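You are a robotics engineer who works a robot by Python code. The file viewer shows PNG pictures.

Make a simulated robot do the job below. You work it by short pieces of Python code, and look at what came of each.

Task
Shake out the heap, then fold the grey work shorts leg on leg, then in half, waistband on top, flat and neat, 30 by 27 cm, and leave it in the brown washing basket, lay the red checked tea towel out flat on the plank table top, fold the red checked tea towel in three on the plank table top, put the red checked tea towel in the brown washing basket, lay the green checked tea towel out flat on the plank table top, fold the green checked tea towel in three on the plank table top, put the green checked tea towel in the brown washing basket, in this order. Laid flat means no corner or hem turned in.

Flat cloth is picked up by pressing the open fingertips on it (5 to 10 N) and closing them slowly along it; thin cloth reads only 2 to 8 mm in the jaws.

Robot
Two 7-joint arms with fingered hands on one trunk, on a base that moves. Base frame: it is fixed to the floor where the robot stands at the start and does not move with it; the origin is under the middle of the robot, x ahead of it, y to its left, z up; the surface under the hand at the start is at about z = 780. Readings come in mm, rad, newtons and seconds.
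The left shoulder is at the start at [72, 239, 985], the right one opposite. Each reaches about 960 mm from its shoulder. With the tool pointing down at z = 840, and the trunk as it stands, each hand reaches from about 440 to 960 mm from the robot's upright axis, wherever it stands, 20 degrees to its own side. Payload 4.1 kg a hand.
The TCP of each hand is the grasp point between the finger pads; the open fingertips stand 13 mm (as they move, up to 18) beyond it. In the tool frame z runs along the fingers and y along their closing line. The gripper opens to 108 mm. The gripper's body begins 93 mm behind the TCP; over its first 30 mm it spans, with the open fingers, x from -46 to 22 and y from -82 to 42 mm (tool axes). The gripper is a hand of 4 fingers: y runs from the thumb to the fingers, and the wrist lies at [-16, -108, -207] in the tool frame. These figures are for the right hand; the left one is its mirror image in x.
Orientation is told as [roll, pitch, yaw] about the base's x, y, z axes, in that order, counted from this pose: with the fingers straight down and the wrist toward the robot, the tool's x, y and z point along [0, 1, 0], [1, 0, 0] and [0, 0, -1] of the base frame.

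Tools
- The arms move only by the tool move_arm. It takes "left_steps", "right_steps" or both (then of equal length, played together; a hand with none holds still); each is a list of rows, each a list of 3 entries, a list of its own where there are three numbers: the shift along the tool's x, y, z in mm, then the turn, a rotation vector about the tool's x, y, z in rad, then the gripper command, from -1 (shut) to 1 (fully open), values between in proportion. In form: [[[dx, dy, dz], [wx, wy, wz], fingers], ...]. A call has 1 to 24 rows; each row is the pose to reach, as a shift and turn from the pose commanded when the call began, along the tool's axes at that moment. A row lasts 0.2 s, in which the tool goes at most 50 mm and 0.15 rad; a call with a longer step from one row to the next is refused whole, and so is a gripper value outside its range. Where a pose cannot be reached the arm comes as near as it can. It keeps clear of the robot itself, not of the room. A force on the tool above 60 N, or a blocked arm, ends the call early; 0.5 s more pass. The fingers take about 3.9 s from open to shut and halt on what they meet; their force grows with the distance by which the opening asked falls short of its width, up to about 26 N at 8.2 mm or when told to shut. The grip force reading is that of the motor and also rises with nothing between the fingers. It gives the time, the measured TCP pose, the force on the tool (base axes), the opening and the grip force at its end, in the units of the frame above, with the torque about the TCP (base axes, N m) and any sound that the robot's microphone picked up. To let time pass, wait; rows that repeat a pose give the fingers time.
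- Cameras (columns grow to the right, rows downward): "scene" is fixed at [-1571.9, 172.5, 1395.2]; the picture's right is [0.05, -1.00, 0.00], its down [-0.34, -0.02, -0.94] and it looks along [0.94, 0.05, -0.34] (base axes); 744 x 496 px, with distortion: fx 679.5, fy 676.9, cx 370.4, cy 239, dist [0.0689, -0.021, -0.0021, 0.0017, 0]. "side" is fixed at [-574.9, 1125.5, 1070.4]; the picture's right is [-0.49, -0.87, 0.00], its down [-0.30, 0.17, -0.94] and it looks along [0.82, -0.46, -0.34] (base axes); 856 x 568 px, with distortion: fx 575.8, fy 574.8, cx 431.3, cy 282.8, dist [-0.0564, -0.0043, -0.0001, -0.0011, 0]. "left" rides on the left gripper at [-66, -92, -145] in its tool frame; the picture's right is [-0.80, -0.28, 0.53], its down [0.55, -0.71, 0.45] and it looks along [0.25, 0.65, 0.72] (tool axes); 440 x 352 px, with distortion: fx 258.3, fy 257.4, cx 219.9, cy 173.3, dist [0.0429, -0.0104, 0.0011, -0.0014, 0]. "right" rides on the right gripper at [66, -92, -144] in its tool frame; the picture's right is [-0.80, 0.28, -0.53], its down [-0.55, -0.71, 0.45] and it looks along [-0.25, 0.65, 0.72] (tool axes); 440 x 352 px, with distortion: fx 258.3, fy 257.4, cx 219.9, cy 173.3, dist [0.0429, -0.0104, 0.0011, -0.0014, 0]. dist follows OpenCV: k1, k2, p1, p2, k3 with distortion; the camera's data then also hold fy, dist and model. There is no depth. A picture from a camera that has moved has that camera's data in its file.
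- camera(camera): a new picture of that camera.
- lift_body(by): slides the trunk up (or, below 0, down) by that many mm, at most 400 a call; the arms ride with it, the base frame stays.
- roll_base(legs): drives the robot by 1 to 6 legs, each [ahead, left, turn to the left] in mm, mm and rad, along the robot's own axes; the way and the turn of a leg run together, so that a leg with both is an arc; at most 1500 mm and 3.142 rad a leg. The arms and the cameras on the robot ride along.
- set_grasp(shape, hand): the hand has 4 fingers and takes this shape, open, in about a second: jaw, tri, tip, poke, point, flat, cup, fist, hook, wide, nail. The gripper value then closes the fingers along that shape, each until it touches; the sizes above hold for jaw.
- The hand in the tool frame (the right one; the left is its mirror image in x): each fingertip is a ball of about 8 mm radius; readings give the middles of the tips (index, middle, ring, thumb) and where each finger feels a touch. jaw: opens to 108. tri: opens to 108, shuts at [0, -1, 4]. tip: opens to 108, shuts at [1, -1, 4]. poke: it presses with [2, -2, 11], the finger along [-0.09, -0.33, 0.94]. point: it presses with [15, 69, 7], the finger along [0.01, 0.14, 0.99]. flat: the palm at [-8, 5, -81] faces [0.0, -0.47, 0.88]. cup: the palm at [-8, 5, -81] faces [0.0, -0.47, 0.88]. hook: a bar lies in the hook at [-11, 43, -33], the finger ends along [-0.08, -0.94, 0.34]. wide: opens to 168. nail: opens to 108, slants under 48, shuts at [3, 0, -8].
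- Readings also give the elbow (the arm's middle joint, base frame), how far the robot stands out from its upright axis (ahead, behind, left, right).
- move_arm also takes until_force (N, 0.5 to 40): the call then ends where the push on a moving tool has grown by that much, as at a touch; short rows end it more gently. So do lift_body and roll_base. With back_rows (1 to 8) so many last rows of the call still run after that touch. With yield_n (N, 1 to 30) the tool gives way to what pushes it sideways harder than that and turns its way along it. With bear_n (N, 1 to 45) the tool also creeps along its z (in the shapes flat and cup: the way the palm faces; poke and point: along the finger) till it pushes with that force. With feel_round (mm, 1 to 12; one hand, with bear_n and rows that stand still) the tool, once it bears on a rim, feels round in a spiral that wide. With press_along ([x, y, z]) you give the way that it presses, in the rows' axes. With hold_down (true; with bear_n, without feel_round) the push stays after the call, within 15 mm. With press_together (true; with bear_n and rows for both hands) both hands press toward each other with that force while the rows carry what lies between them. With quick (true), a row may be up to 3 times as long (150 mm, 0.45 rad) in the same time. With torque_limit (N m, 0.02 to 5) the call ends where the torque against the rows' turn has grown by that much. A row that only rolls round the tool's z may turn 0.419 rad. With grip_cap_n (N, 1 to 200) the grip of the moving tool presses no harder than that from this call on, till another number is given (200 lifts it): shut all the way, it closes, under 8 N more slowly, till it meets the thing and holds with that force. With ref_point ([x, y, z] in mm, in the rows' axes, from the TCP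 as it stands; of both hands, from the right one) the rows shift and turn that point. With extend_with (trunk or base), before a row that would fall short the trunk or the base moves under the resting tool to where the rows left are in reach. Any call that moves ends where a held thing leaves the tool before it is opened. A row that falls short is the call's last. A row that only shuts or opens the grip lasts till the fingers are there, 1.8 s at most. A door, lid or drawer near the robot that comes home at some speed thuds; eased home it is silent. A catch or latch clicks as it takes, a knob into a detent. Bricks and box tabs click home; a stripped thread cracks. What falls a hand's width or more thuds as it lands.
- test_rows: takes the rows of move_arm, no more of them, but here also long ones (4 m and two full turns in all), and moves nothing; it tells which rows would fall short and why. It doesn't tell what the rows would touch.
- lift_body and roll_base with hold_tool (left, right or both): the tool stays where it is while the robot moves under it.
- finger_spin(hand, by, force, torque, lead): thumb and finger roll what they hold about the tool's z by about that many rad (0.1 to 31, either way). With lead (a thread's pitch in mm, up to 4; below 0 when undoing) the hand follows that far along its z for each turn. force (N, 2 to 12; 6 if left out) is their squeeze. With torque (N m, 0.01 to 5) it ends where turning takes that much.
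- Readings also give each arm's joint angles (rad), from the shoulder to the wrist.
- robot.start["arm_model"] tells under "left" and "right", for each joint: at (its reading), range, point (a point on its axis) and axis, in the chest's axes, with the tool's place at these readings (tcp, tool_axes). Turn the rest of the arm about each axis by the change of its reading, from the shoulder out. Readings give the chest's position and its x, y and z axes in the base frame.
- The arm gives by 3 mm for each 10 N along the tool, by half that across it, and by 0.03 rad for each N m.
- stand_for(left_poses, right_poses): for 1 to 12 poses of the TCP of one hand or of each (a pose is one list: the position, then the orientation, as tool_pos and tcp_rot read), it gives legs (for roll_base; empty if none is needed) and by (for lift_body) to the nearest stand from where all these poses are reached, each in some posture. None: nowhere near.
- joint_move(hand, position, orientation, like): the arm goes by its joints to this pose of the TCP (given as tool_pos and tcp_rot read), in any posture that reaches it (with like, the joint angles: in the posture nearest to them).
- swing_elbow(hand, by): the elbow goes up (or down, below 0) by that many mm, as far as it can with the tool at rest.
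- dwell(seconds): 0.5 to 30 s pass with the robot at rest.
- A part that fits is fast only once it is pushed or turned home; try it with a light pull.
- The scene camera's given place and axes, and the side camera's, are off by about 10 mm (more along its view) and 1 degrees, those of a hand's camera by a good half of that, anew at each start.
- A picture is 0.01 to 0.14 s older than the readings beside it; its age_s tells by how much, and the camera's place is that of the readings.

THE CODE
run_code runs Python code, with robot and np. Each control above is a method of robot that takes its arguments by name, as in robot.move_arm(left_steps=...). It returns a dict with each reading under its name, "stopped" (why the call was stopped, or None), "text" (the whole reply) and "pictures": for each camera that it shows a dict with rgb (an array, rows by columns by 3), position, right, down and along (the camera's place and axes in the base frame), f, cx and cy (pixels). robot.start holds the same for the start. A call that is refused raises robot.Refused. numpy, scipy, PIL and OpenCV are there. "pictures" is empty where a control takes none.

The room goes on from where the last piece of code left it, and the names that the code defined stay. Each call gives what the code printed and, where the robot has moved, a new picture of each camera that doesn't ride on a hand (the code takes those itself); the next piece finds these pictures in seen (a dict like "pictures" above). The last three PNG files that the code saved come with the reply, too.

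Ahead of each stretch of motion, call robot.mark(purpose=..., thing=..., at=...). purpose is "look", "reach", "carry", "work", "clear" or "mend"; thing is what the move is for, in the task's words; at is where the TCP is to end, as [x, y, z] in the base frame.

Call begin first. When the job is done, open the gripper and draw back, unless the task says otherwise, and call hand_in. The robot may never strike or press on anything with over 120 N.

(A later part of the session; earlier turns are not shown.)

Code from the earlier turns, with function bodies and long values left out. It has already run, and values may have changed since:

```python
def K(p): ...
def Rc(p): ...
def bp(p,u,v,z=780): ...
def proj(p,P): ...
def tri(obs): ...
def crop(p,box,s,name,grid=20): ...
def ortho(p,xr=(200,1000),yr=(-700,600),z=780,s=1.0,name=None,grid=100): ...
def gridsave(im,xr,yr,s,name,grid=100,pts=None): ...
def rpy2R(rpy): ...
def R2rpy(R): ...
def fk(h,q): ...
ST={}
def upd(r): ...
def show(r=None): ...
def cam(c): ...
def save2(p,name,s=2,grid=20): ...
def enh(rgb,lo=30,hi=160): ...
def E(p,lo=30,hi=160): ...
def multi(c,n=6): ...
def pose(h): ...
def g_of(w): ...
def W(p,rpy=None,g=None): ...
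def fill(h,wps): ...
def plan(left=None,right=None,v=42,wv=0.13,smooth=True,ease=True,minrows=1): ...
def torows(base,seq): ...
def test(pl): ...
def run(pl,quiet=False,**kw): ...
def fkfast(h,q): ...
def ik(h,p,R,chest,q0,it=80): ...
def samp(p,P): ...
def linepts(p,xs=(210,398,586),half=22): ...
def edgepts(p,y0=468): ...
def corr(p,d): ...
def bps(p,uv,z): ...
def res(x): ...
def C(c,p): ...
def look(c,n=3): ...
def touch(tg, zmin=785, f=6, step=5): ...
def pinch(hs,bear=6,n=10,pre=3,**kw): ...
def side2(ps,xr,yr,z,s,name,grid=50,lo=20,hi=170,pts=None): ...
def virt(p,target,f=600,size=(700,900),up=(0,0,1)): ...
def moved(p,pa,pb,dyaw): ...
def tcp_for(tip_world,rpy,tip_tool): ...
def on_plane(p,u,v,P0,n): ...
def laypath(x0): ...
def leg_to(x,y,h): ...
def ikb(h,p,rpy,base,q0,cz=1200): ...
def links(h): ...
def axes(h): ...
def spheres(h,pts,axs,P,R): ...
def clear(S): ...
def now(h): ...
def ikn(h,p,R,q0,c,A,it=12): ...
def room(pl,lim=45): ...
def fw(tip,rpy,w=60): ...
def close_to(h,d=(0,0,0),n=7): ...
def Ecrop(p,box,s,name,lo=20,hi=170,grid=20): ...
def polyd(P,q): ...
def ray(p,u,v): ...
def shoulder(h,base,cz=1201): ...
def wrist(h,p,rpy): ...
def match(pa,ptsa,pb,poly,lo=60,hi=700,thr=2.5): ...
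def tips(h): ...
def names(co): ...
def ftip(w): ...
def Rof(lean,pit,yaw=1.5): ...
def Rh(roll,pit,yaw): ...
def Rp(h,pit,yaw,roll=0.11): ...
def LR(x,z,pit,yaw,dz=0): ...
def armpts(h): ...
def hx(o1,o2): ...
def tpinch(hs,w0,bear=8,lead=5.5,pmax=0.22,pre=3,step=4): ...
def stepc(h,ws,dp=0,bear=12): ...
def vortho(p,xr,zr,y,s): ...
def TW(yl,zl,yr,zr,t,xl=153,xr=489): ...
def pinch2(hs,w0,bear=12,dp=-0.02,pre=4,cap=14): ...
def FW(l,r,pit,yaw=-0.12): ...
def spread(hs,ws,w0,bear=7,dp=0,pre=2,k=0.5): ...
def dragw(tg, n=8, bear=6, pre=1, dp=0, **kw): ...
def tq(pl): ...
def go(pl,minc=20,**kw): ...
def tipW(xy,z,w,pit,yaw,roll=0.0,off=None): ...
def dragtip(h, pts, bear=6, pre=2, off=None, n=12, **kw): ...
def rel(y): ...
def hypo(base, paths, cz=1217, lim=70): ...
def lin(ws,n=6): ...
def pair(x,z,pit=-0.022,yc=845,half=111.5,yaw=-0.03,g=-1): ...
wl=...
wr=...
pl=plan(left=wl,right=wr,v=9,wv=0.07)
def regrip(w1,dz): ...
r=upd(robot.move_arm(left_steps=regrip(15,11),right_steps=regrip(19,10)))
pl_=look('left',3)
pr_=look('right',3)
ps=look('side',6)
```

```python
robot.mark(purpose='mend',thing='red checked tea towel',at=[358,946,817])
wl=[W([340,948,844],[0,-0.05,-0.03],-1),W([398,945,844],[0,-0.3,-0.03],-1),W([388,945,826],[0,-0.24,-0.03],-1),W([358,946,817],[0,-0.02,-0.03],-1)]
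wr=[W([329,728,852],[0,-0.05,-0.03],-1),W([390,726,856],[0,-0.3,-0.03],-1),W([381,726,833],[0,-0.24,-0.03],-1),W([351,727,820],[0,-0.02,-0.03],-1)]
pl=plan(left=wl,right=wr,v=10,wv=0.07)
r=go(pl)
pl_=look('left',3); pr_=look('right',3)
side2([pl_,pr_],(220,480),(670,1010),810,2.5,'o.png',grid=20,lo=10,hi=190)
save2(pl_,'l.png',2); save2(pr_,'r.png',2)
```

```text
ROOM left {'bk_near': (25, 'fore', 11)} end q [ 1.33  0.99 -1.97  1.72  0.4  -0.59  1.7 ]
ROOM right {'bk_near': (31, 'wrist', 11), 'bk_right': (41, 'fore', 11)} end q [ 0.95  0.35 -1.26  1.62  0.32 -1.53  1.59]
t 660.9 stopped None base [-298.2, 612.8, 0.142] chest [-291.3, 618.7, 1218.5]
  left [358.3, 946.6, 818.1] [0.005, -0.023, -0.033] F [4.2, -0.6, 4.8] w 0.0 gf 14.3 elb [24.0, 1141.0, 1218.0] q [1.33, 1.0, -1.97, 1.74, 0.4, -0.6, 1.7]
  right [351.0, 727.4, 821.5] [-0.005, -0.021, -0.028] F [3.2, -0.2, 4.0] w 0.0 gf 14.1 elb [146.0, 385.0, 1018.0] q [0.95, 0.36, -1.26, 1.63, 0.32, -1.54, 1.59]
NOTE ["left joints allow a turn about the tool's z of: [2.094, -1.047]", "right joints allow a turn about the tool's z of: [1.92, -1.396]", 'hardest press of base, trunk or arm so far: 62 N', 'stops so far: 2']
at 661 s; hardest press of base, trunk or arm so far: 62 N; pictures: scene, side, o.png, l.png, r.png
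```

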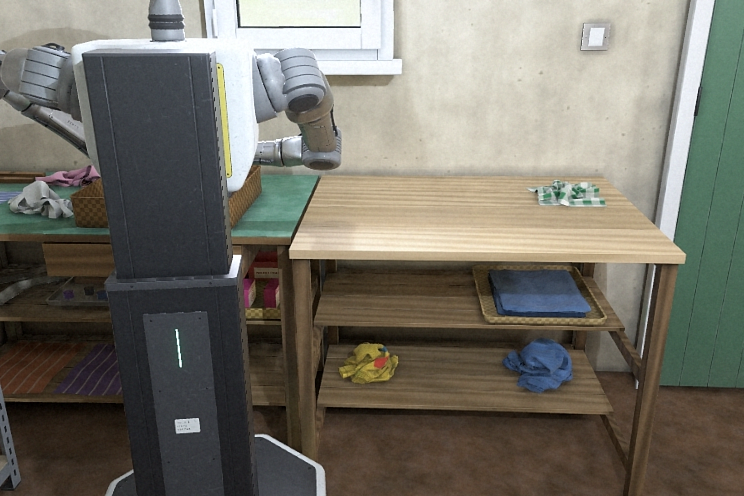

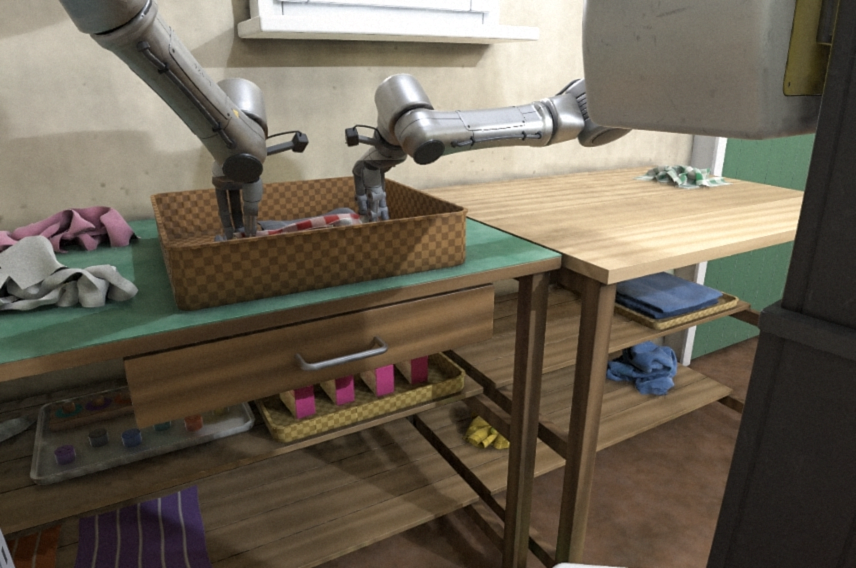

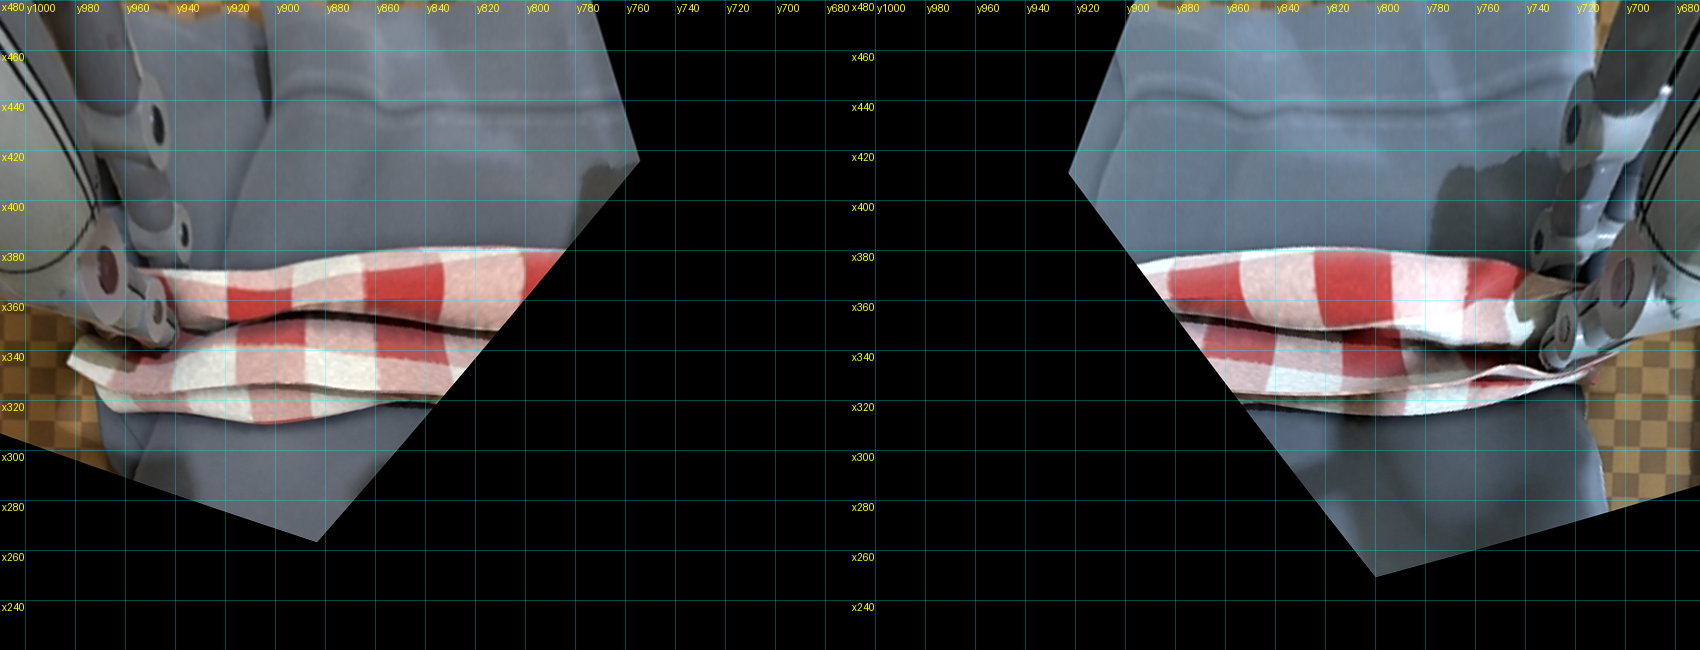

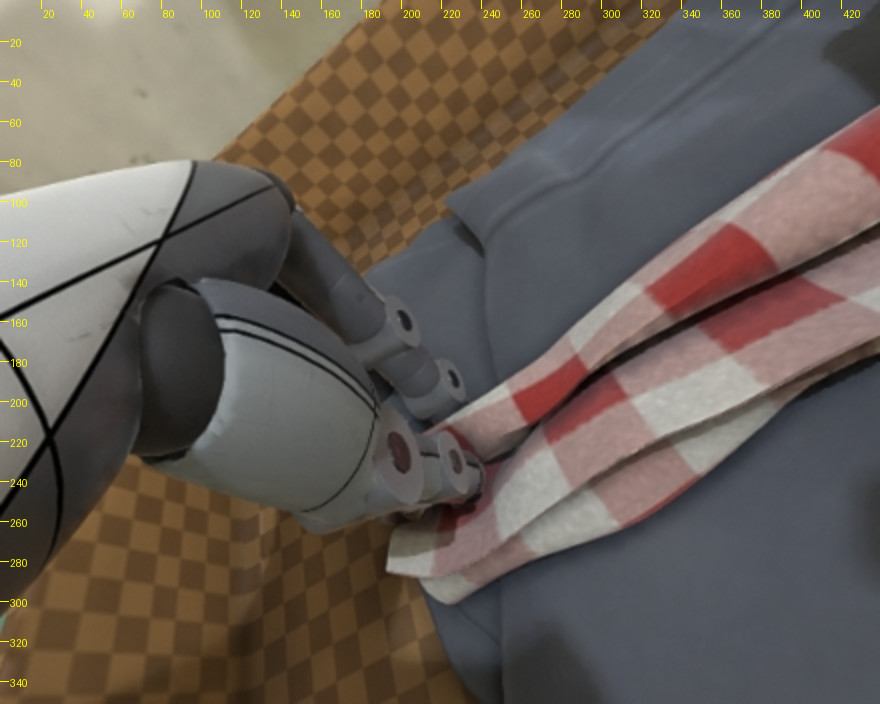

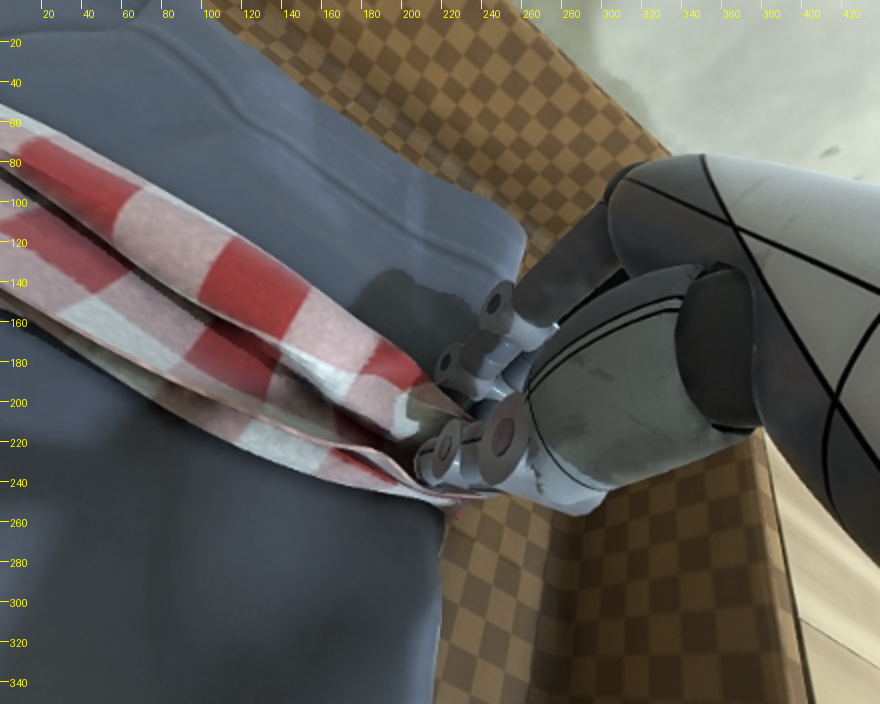

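```python
def openpath(h,w0,w1,z1,pit1,k=0.5,step=4):
    p,R=pose(h);e=ST[h+'_tcp_rot'];ws=np.arange(w0+step,w1+0.1,step);u=np.array([np.cos(e[2]),np.sin(e[2]),0]);seq=[]
    for i,w in enumerate(ws):
        f=(i+1)/len(ws);q=p-u*k*(w-w0);q[2]=p[2]+(z1-p[2])*f
        seq.append((q,Rh(0,e[1]+(pit1-e[1])*f,e[2]),g_of(w)))
    return seq
robot.mark(purpose='mend',thing='red checked tea towel',at=[338,947,815])
pl={'left':openpath('left',4,44,815,0.0),'right':openpath('right',4,44,818,0.0)}
r=go(pl)
pl_=look('left',3); pr_=look('right',3)
side2([pl_,pr_],(220,500),(670,1010),808,2.4,'o.png',grid=20,lo=10,hi=190)
save2(pl_,'l.png',2); save2(pr_,'r.png',2);print(tips('left').round(),tips('right').round())
```

```text
ROOM left {} end q [ 1.32  1.02 -1.98  1.78  0.4  -0.61  1.7 ]
ROOM right {'bk_right': (42, 'palm', 3)} end q [ 0.93  0.35 -1.26  1.67  0.33 -1.57  1.61]
t 663.9 stopped None base [-298.3, 612.8, 0.142] chest [-291.2, 618.8, 1217.5]
  left [338.3, 947.0, 814.4] [0.0, -0.005, -0.033] F [1.1, -2.5, 0.9] w 42.8 gf 0.0 elb [15.0, 1149.0, 1218.0] q [1.32, 1.03, -1.96, 1.79, 0.39, -0.62, 1.7]
  right [330.9, 727.6, 816.6] [0.0, -0.002, -0.028] F [0.0, -0.5, 1.6] w 44.2 gf 0.0 elb [143.0, 381.0, 1013.0] q [0.93, 0.36, -1.27, 1.68, 0.33, -1.57, 1.62]
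NOTE ["left joints allow a turn about the tool's z of: [2.443, -1.047]", "right joints allow a turn about the tool's z of: [1.571, -1.396]", 'hardest press of base, trunk or arm so far: 62 N', 'stops so far: 2']
[[367. 939. 810.]
 [368. 956. 810.]
 [369. 974. 814.]
 [308. 950. 811.]] [[361. 735. 813.]
 [359. 715. 812.]
 [360. 699. 817.]
 [302. 727. 814.]]
at 664 s; hardest press of base, trunk or arm so far: 62 N; pictures: scene, side, o.png, l.png, r.png
```

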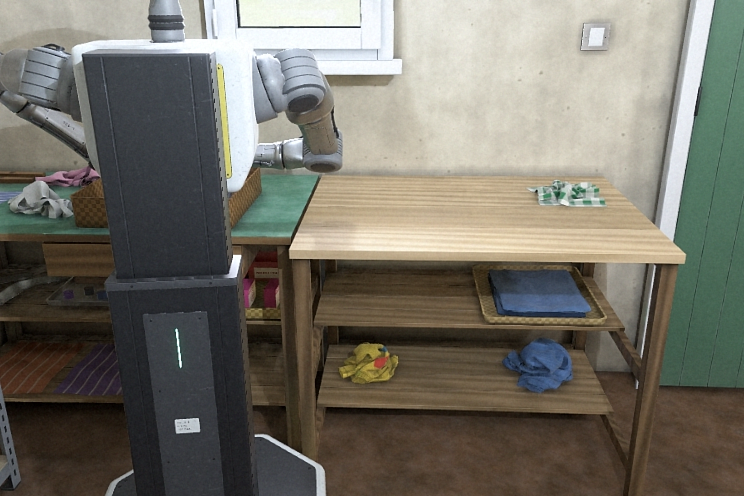

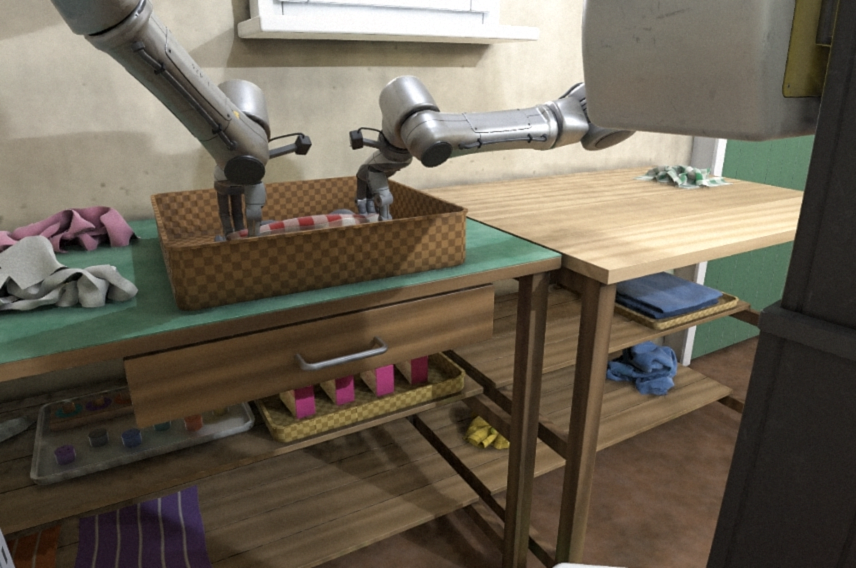

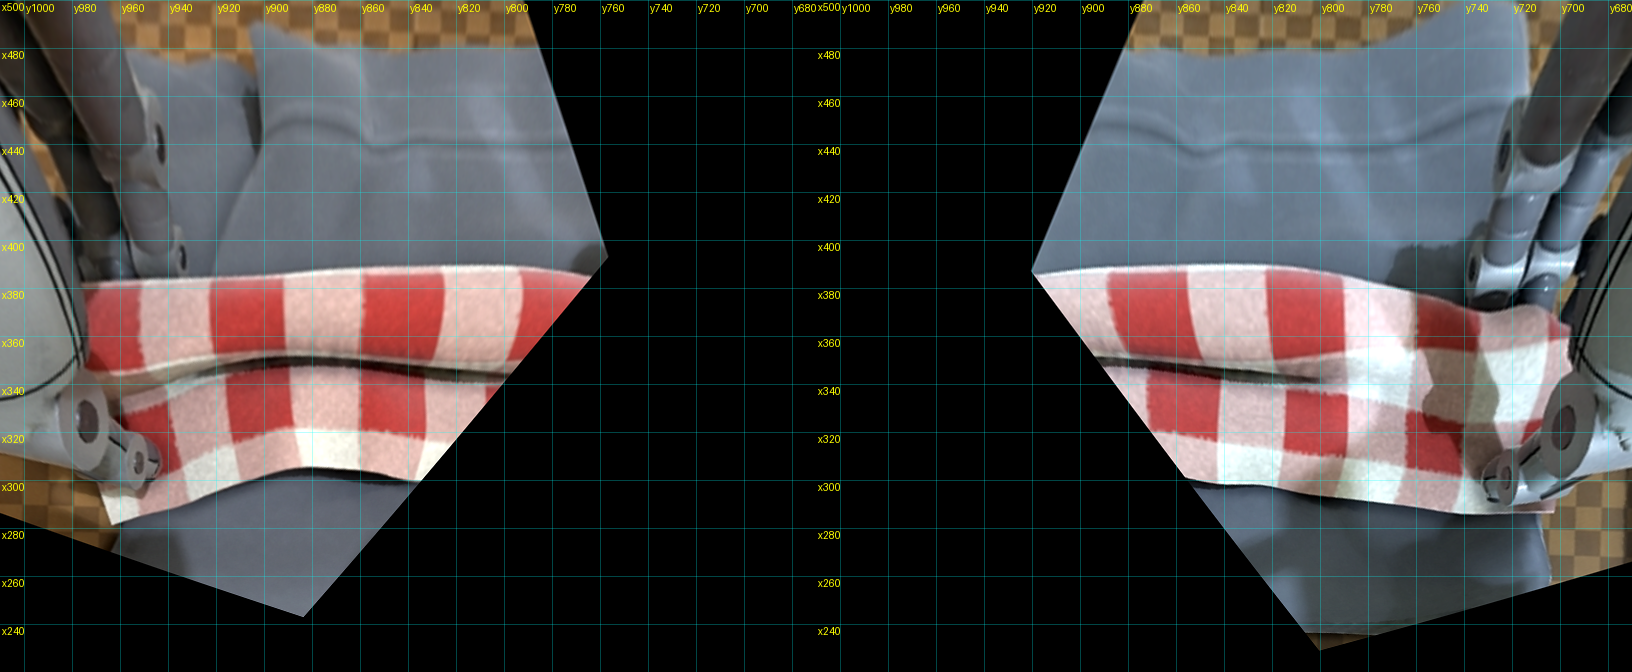

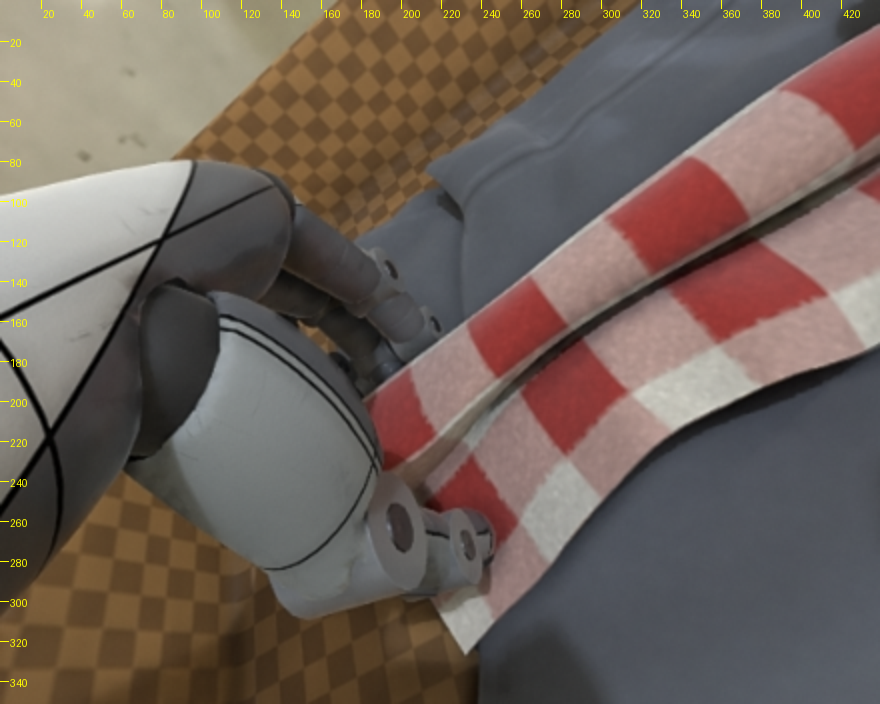

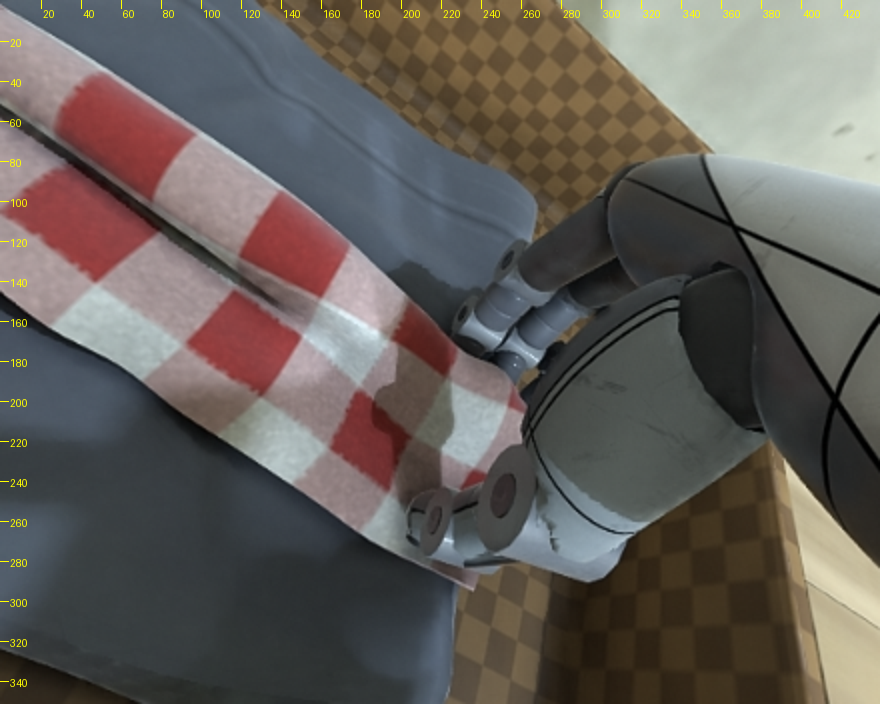

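```python
robot.mark(purpose='mend',thing='red checked tea towel',at=[316,948,815])
pl={'left':openpath('left',44,88,815,0.01),'right':openpath('right',44,88,817.5,0.01)}
r=go(pl)
pl_=look('left',3); pr_=look('right',3)
side2([pl_,pr_],(200,500),(670,1010),808,2.4,'o.png',grid=20,lo=10,hi=190)
save2(pl_,'l.png',2); save2(pr_,'r.png',2);print(tips('left').round(),tips('right').round())
```

```text
ROOM left {} end q [ 1.31  1.06 -1.97  1.85  0.37 -0.64  1.71]
ROOM right {'bk_right': (41, 'palm', 0)} end q [ 0.92  0.35 -1.28  1.73  0.33 -1.62  1.64]
t 667.0 stopped None base [-298.3, 612.8, 0.142] chest [-291.4, 619.0, 1217.6]
  left [316.4, 948.1, 814.8] [-0.004, 0.014, -0.033] F [3.1, -1.2, 1.8] w 90.0 gf 0.0 elb [6.0, 1157.0, 1224.0] q [1.32, 1.06, -1.99, 1.86, 0.37, -0.64, 1.72]
  right [309.1, 728.2, 818.2] [0.007, 0.007, -0.026] F [0.9, -0.2, 0.1] w 90.9 gf 0.1 elb [138.0, 378.0, 1005.0] q [0.91, 0.36, -1.27, 1.74, 0.31, -1.62, 1.64]
NOTE ["left joints allow a turn about the tool's z of: [6.283, -1.047]", "right joints allow a turn about the tool's z of: [1.396, -1.571]", 'hardest press of base, trunk or arm so far: 62 N', 'stops so far: 2']
[[367. 937. 809.]
 [367. 956. 810.]
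 [369. 974. 813.]
 [264. 956. 813.]] [[360. 737. 813.]
 [360. 717. 813.]
 [360. 699. 818.]
 [258. 724. 815.]]
at 667 s; hardest press of base, trunk or arm so far: 62 N; pictures: scene, side, o.png, l.png, r.png
```

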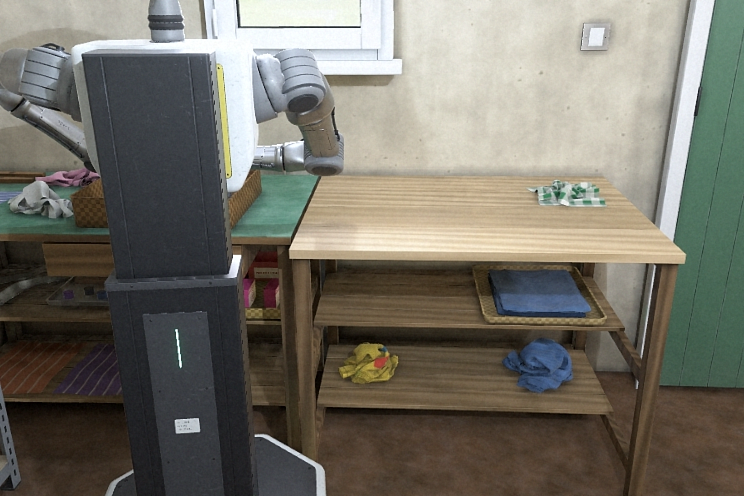

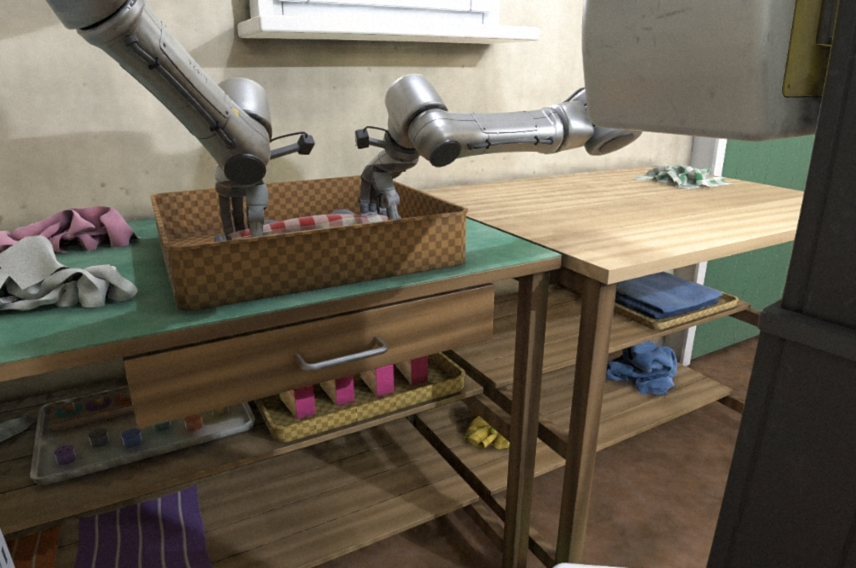

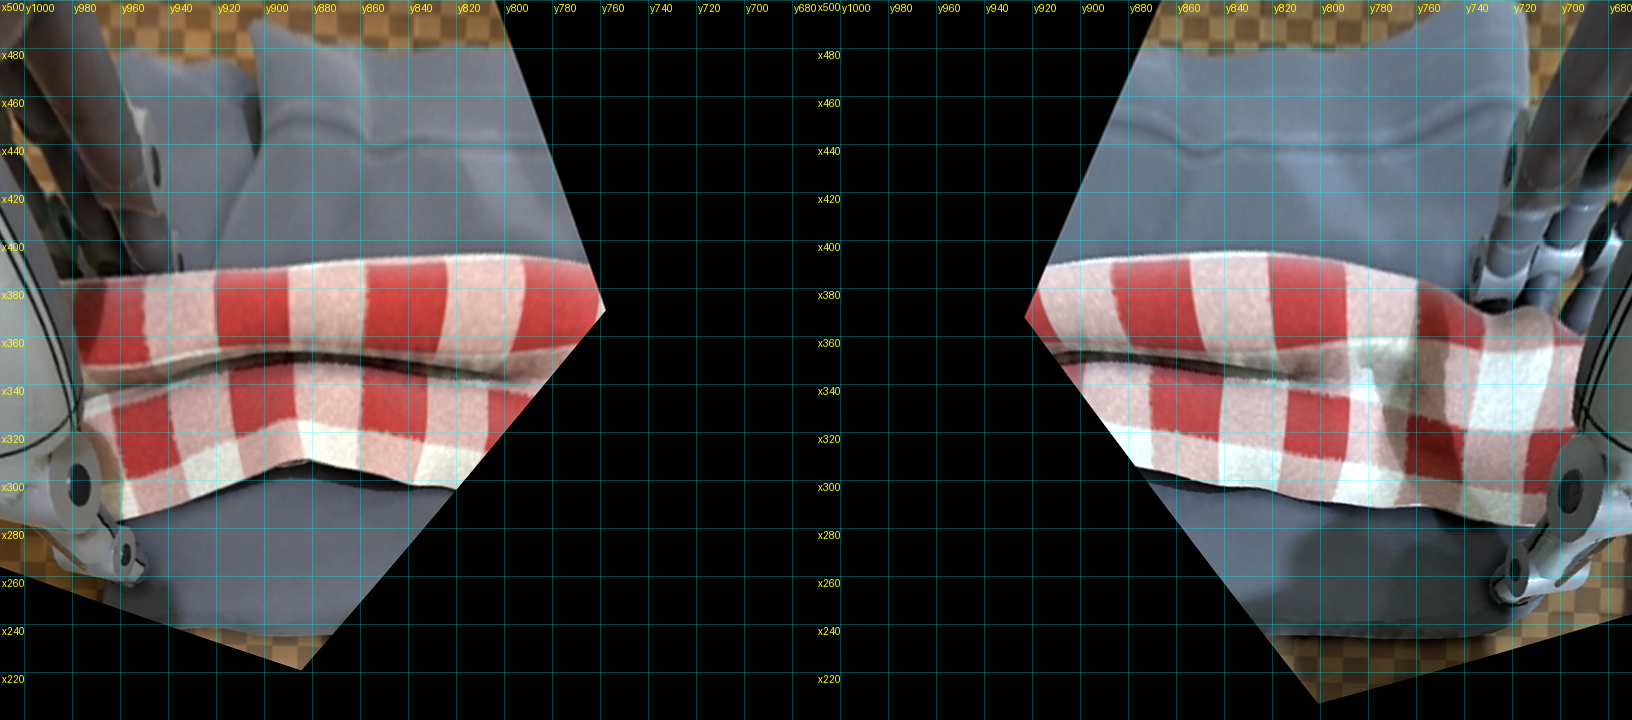

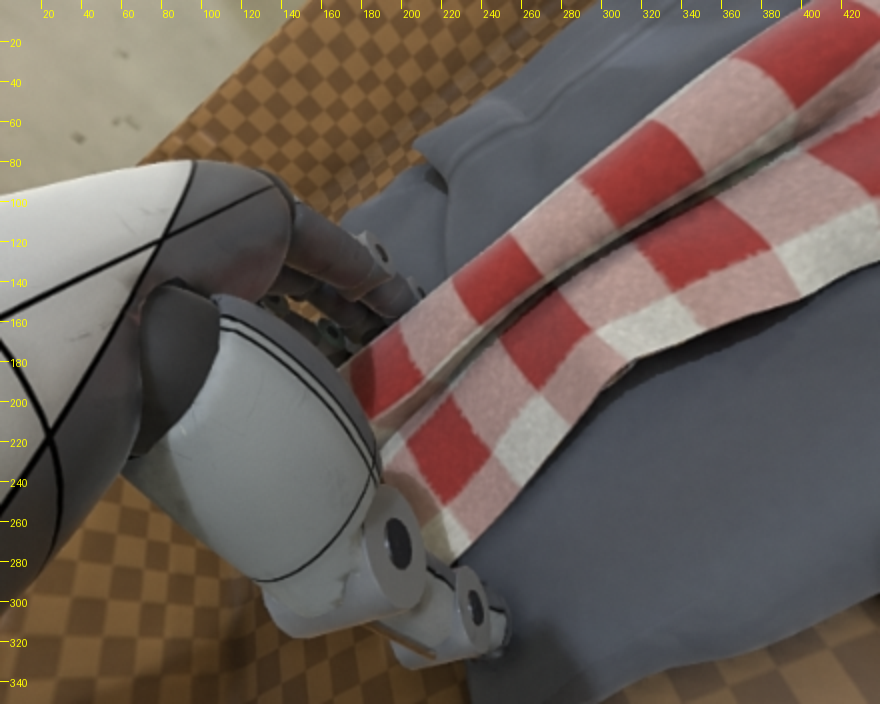

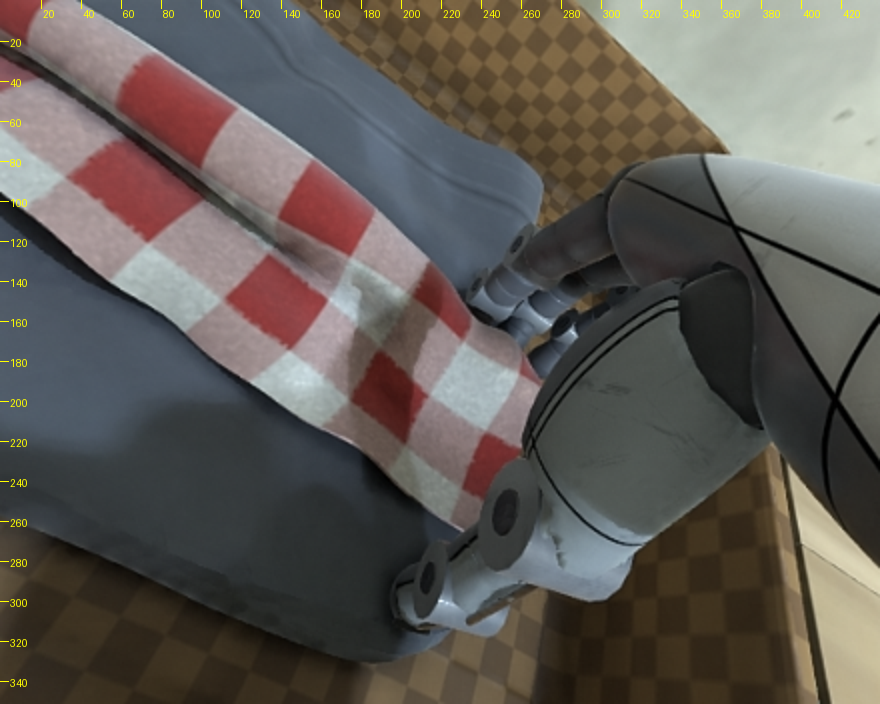

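```python
robot.mark(purpose='mend',thing='red checked tea towel',at=[338,946,812])
def hop(fxy,zs,ws,pits,yaw=-0.03): return [tipW(fxy,z,w,th,yaw) for z,w,th in zip(zs,ws,pits)]
wl=hop((368,945),[813,813,811],[84,52,44],[0.14,0.25,0.1])
wr=hop((363,729),[816,816,814],[84,52,44],[0.14,0.25,0.1])
pl=plan(left=wl,right=wr,v=4.0,wv=0.05,smooth=False)
print(len(pl['left']))
r=go(pl,quiet=True)
r=touch({'left':None,'right':None},zmin=802,f=5,step=3)
print(tips('left').round(),tips('right').round())
pl_=look('left',3); pr_=look('right',3)
side2([pl_,pr_],(200,500),(670,1010),808,2.4,'o.png',grid=20,lo=10,hi=190)
```

```text
11
ROOM left {} end q [ 1.44  0.98 -2.08  1.76  0.62 -0.56  1.61]
ROOM right {'bk_right': (43, 'palm', 0)} end q [ 0.95  0.34 -1.21  1.63  0.45 -1.57  1.55]
NOTE ["left joints allow a turn about the tool's z of: [1.92, -1.047]", "right joints allow a turn about the tool's z of: [1.047, -2.618]", 'hardest press of base, trunk or arm so far: 62 N', 'stops so far: 2']
t 671.5 stopped stopped in row 6 (right hand): the force on the tool changed by as much as was asked; the commanded pose now lies on the row's line, as far along as the tool got base [-298.3, 612.8, 0.142] chest [-291.3, 618.8, 1218.6]
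  left [338.2, 945.2, 807.8] [0.0, 0.099, -0.028] F [0.0, 1.0, 2.8] w 43.9 gf 0.1 elb [34.0, 1131.0, 1234.0] q [1.4, 0.97, -2.04, 1.76, 0.6, -0.58, 1.61]
  right [333.6, 730.8, 811.9] [-0.003, 0.103, -0.035] F [1.0, -2.1, 3.1] w 42.9 gf 0.1 elb [144.0, 391.0, 1015.0] q [0.94, 0.34, -1.22, 1.62, 0.44, -1.57, 1.56]
NOTE ["left joints allow a turn about the tool's z of: [1.92, -0.873]", "right joints allow a turn about the tool's z of: [1.047, -2.618]", 'hardest press of base, trunk or arm so far: 62 N', 'stops so far: 2', "stopped in row 6 (right hand): the force on the tool changed by as much as was asked; the commanded pose now lies on the row's line, as far along as the tool got"]
[[366. 936. 801.]
 [368. 954. 801.]
 [369. 972. 804.]
 [308. 948. 808.]] [[362. 738. 805.]
 [363. 721. 805.]
 [363. 702. 809.]
 [303. 730. 812.]]
at 672 s; hardest press of base, trunk or arm so far: 62 N; pictures: scene, side, t.png, o.png
```

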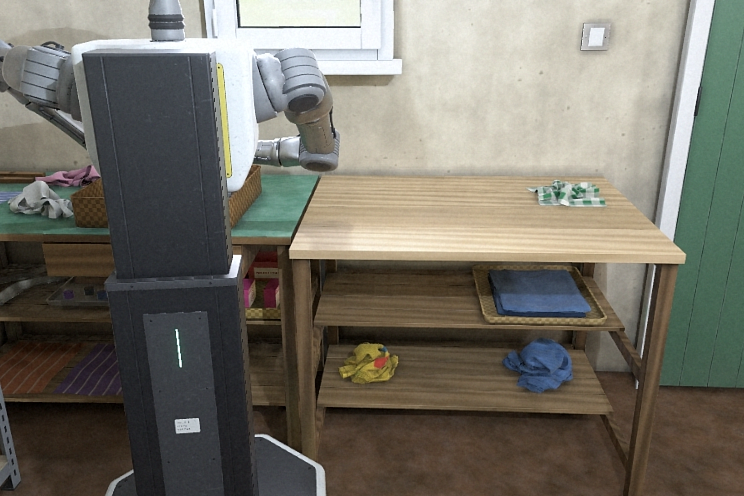

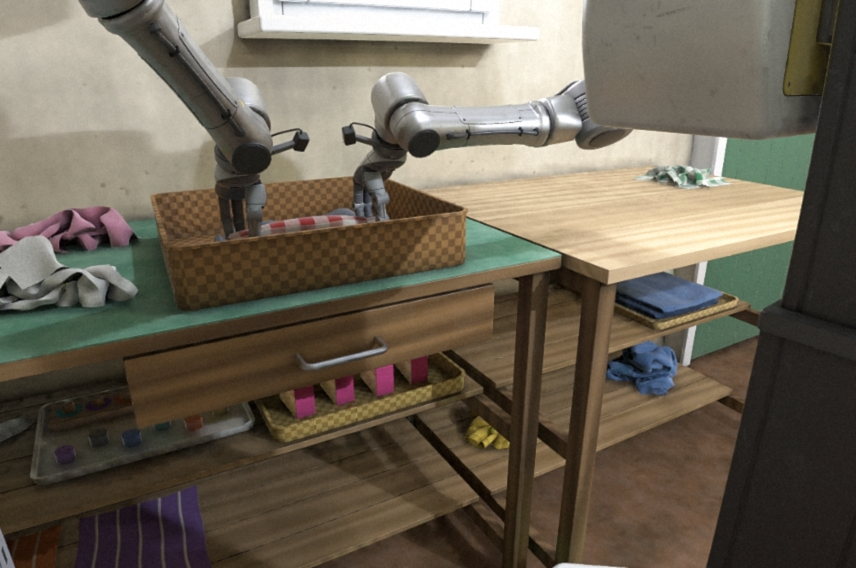

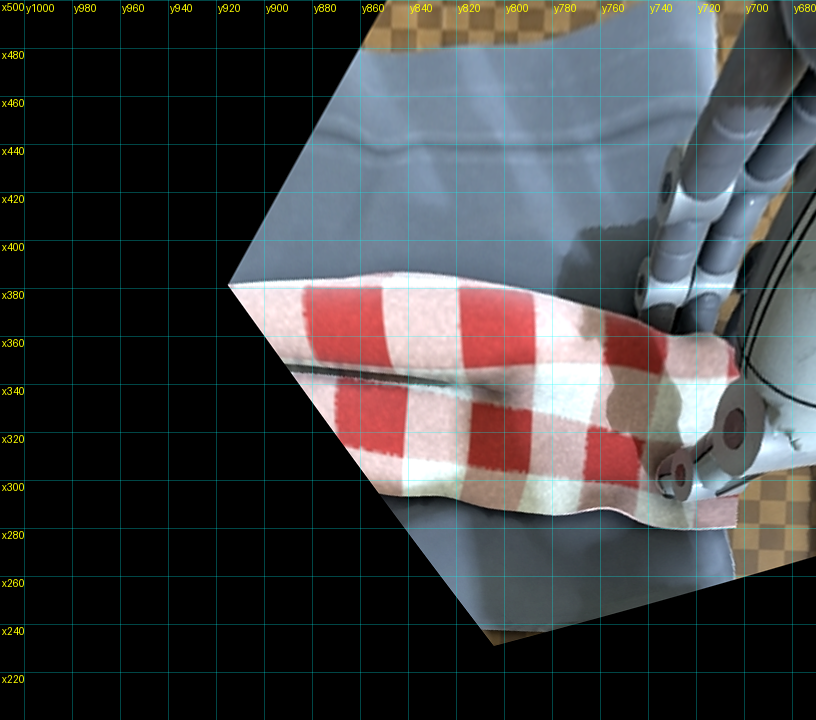

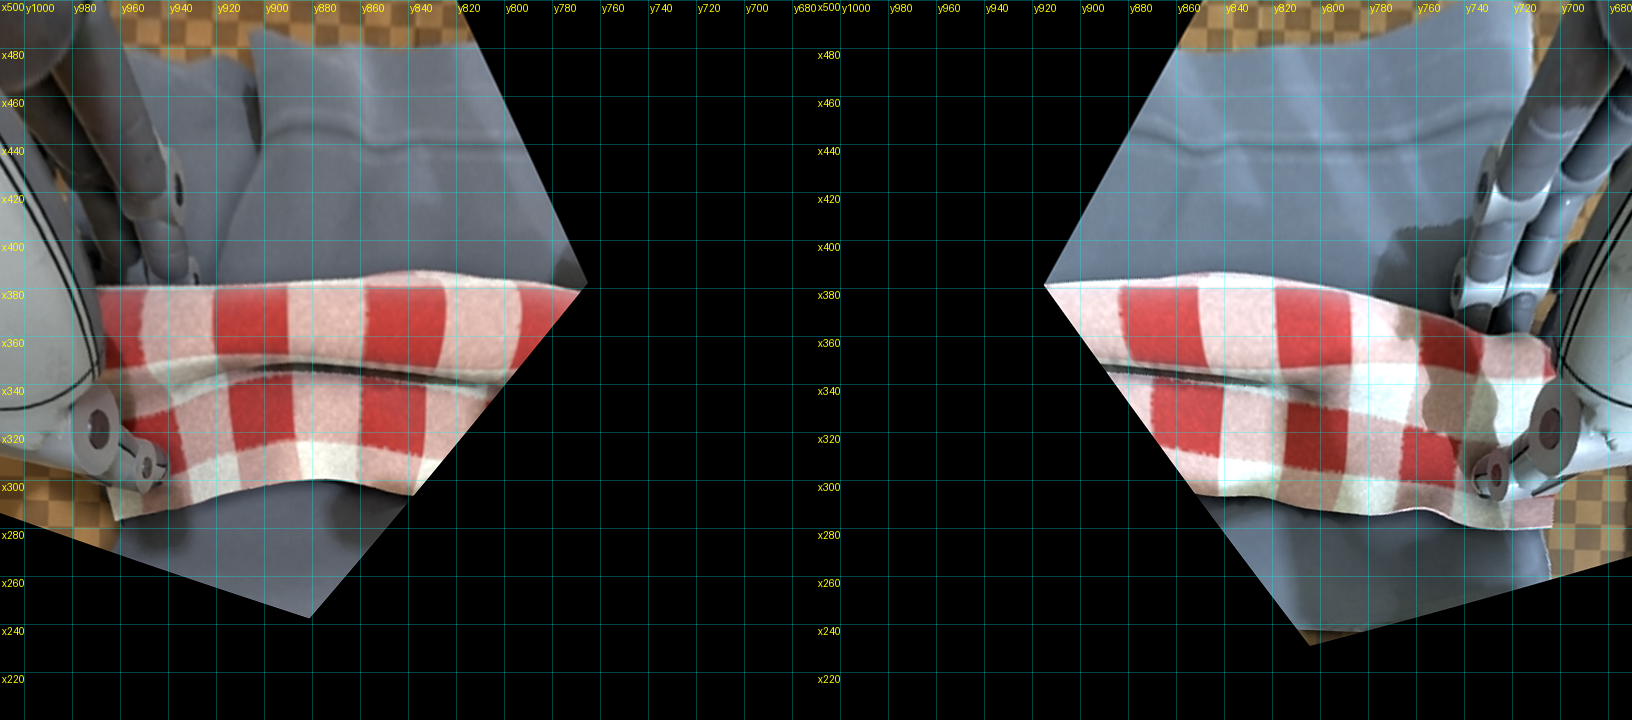

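```python
pl={'left':openpath('left',44,72,pose('left')[0][2],0.07),'right':openpath('right',44,72,pose('right')[0][2],0.045)}
for h in pl:
    p,R=pose(h);e=ST[h+'_tcp_rot'];pl[h]=[(p,Rh(0,e[1]-(0.01 if h=='left' else 0.025),e[2]),g_of(44))]*2+pl[h]
r=go(pl,bear_n=7)
pl_=look('left',3); pr_=look('right',3)
side2([pl_,pr_],(200,500),(670,1010),808,2.4,'o.png',grid=20,lo=10,hi=190)
print(tips('left').round(),tips('right').round())
```

```text
ROOM left {} end q [ 1.35  1.01 -2.01  1.8   0.5  -0.61  1.65]
ROOM right {'bk_right': (41, 'palm', 0)} end q [ 0.92  0.34 -1.25  1.67  0.36 -1.59  1.6 ]
t 673.8 stopped None base [-298.3, 612.8, 0.142] chest [-292.4, 618.7, 1218.6]
  left [323.7, 946.0, 804.5] [0.0, 0.068, -0.028] F [0.0, -0.2, 7.2] w 77.0 gf 12.1 elb [21.0, 1144.0, 1223.0] q [1.34, 1.01, -2.0, 1.8, 0.49, -0.62, 1.65]
  right [319.2, 730.4, 808.4] [0.0, 0.044, -0.038] F [1.2, 0.2, 2.9] w 72.0 gf 12.2 elb [137.0, 386.0, 1004.0] q [0.91, 0.34, -1.25, 1.67, 0.35, -1.59, 1.6]
NOTE ["left joints allow a turn about the tool's z of: [2.269, -1.047]", "right joints allow a turn about the tool's z of: [1.745, -2.967]", 'hardest press of base, trunk or arm so far: 62 N', 'stops so far: 2']
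[[369. 936. 797.]
 [368. 955. 797.]
 [368. 972. 802.]
 [277. 953. 805.]] [[364. 736. 802.]
 [364. 718. 802.]
 [360. 701. 806.]
 [277. 729. 807.]]
at 675 s; hardest press of base, trunk or arm so far: 62 N; pictures: scene, side, t.png, o.png
```

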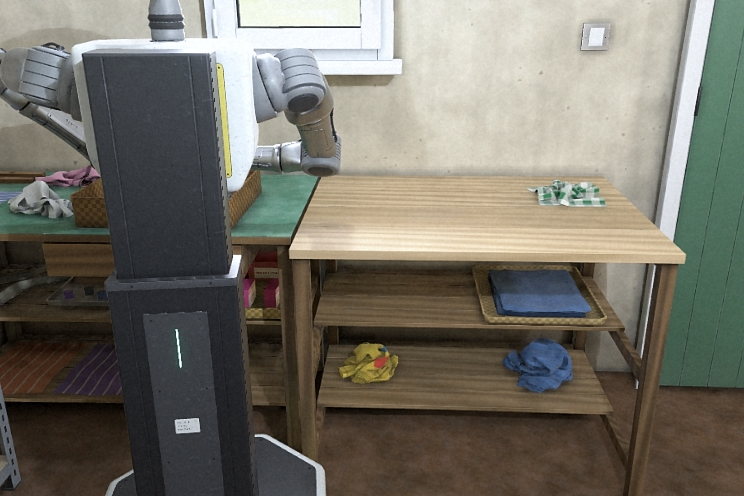

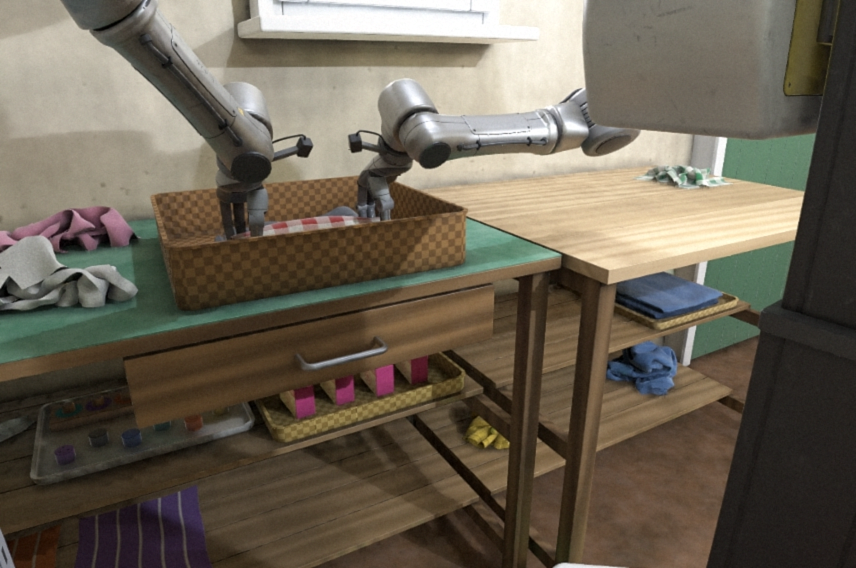

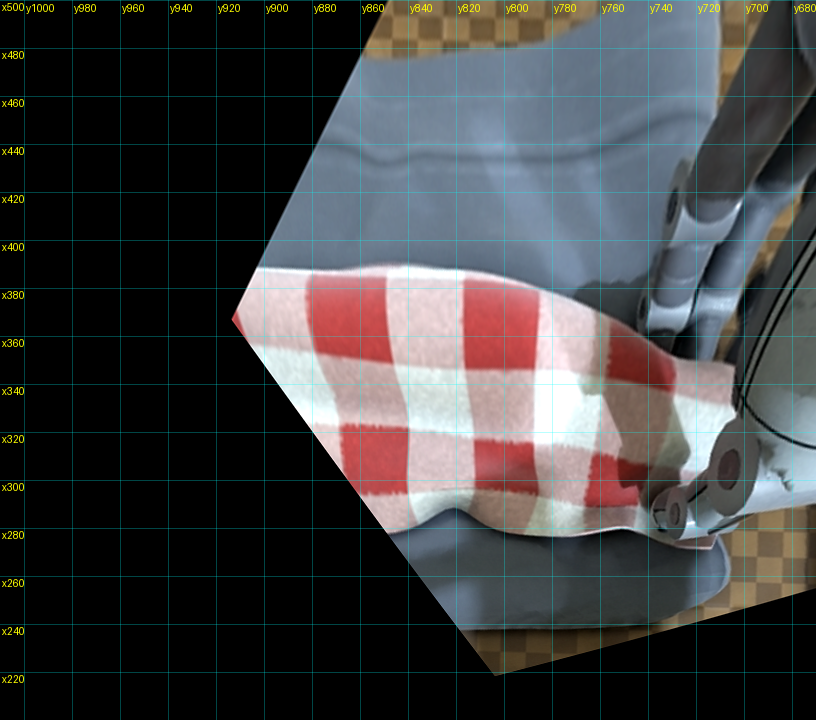

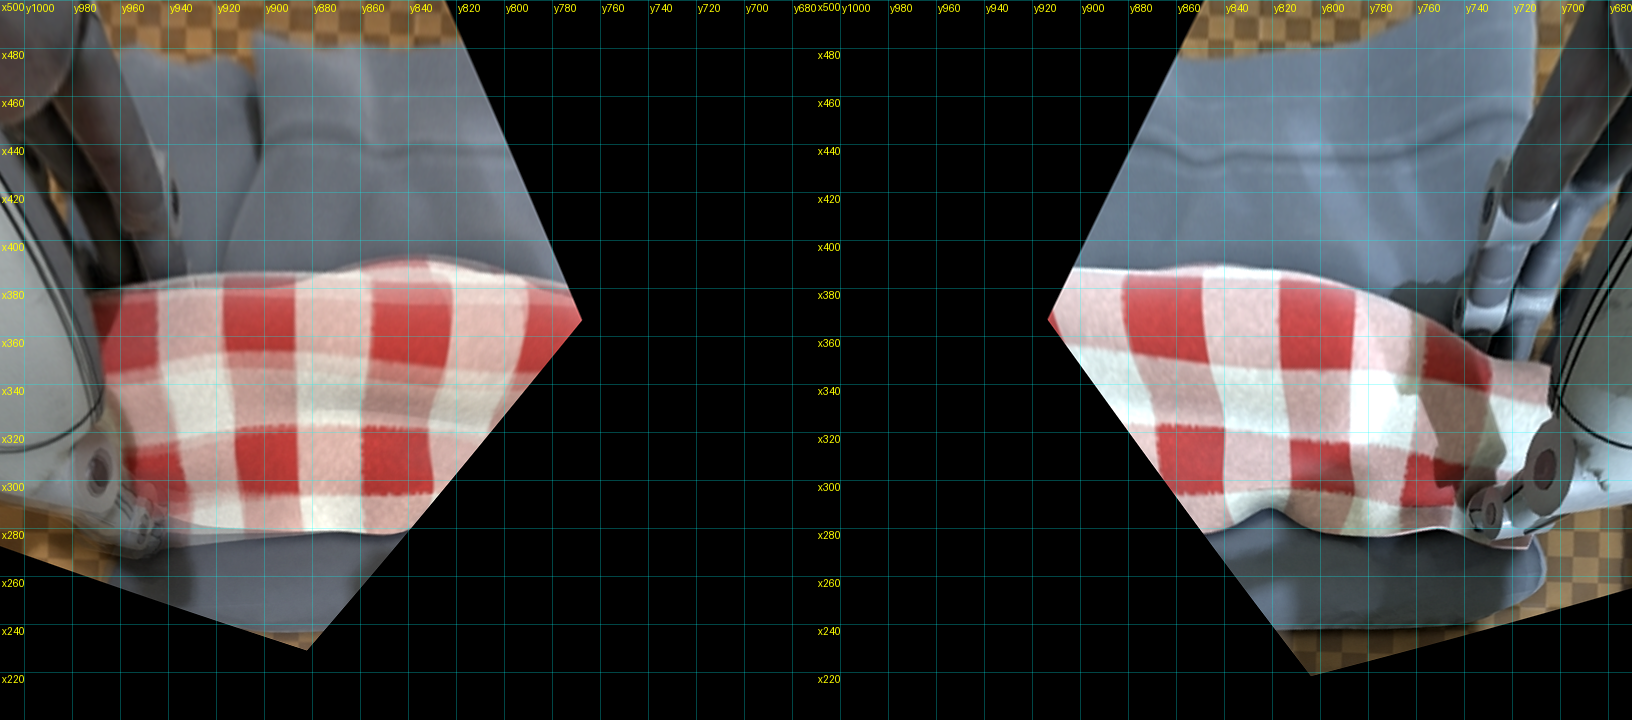

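```python
pl_=look('left',3); pr_=look('right',3)
side2([pl_,pr_],(200,500),(670,1010),803,2.4,'o.png',grid=20,lo=10,hi=190)
save2(pl_,'l.png',2); save2(pr_,'r.png',2)
print(ST['left_fingertips'],ST['right_fingertips'])
```

```text
[[-8.9, 45.7, 4.1], [9.9, 44.5, 4.2], [27.7, 43.8, 0.0], [5.5, -47.2, 2.7]] [[7.5, 44.9, 4.0], [-10.2, 45.5, 4.9], [-27.7, 42.2, 0.1], [-3.5, -42.0, 3.0]]
at 675 s; hardest press of base, trunk or arm so far: 62 N; pictures: o.png, l.png, r.png
```

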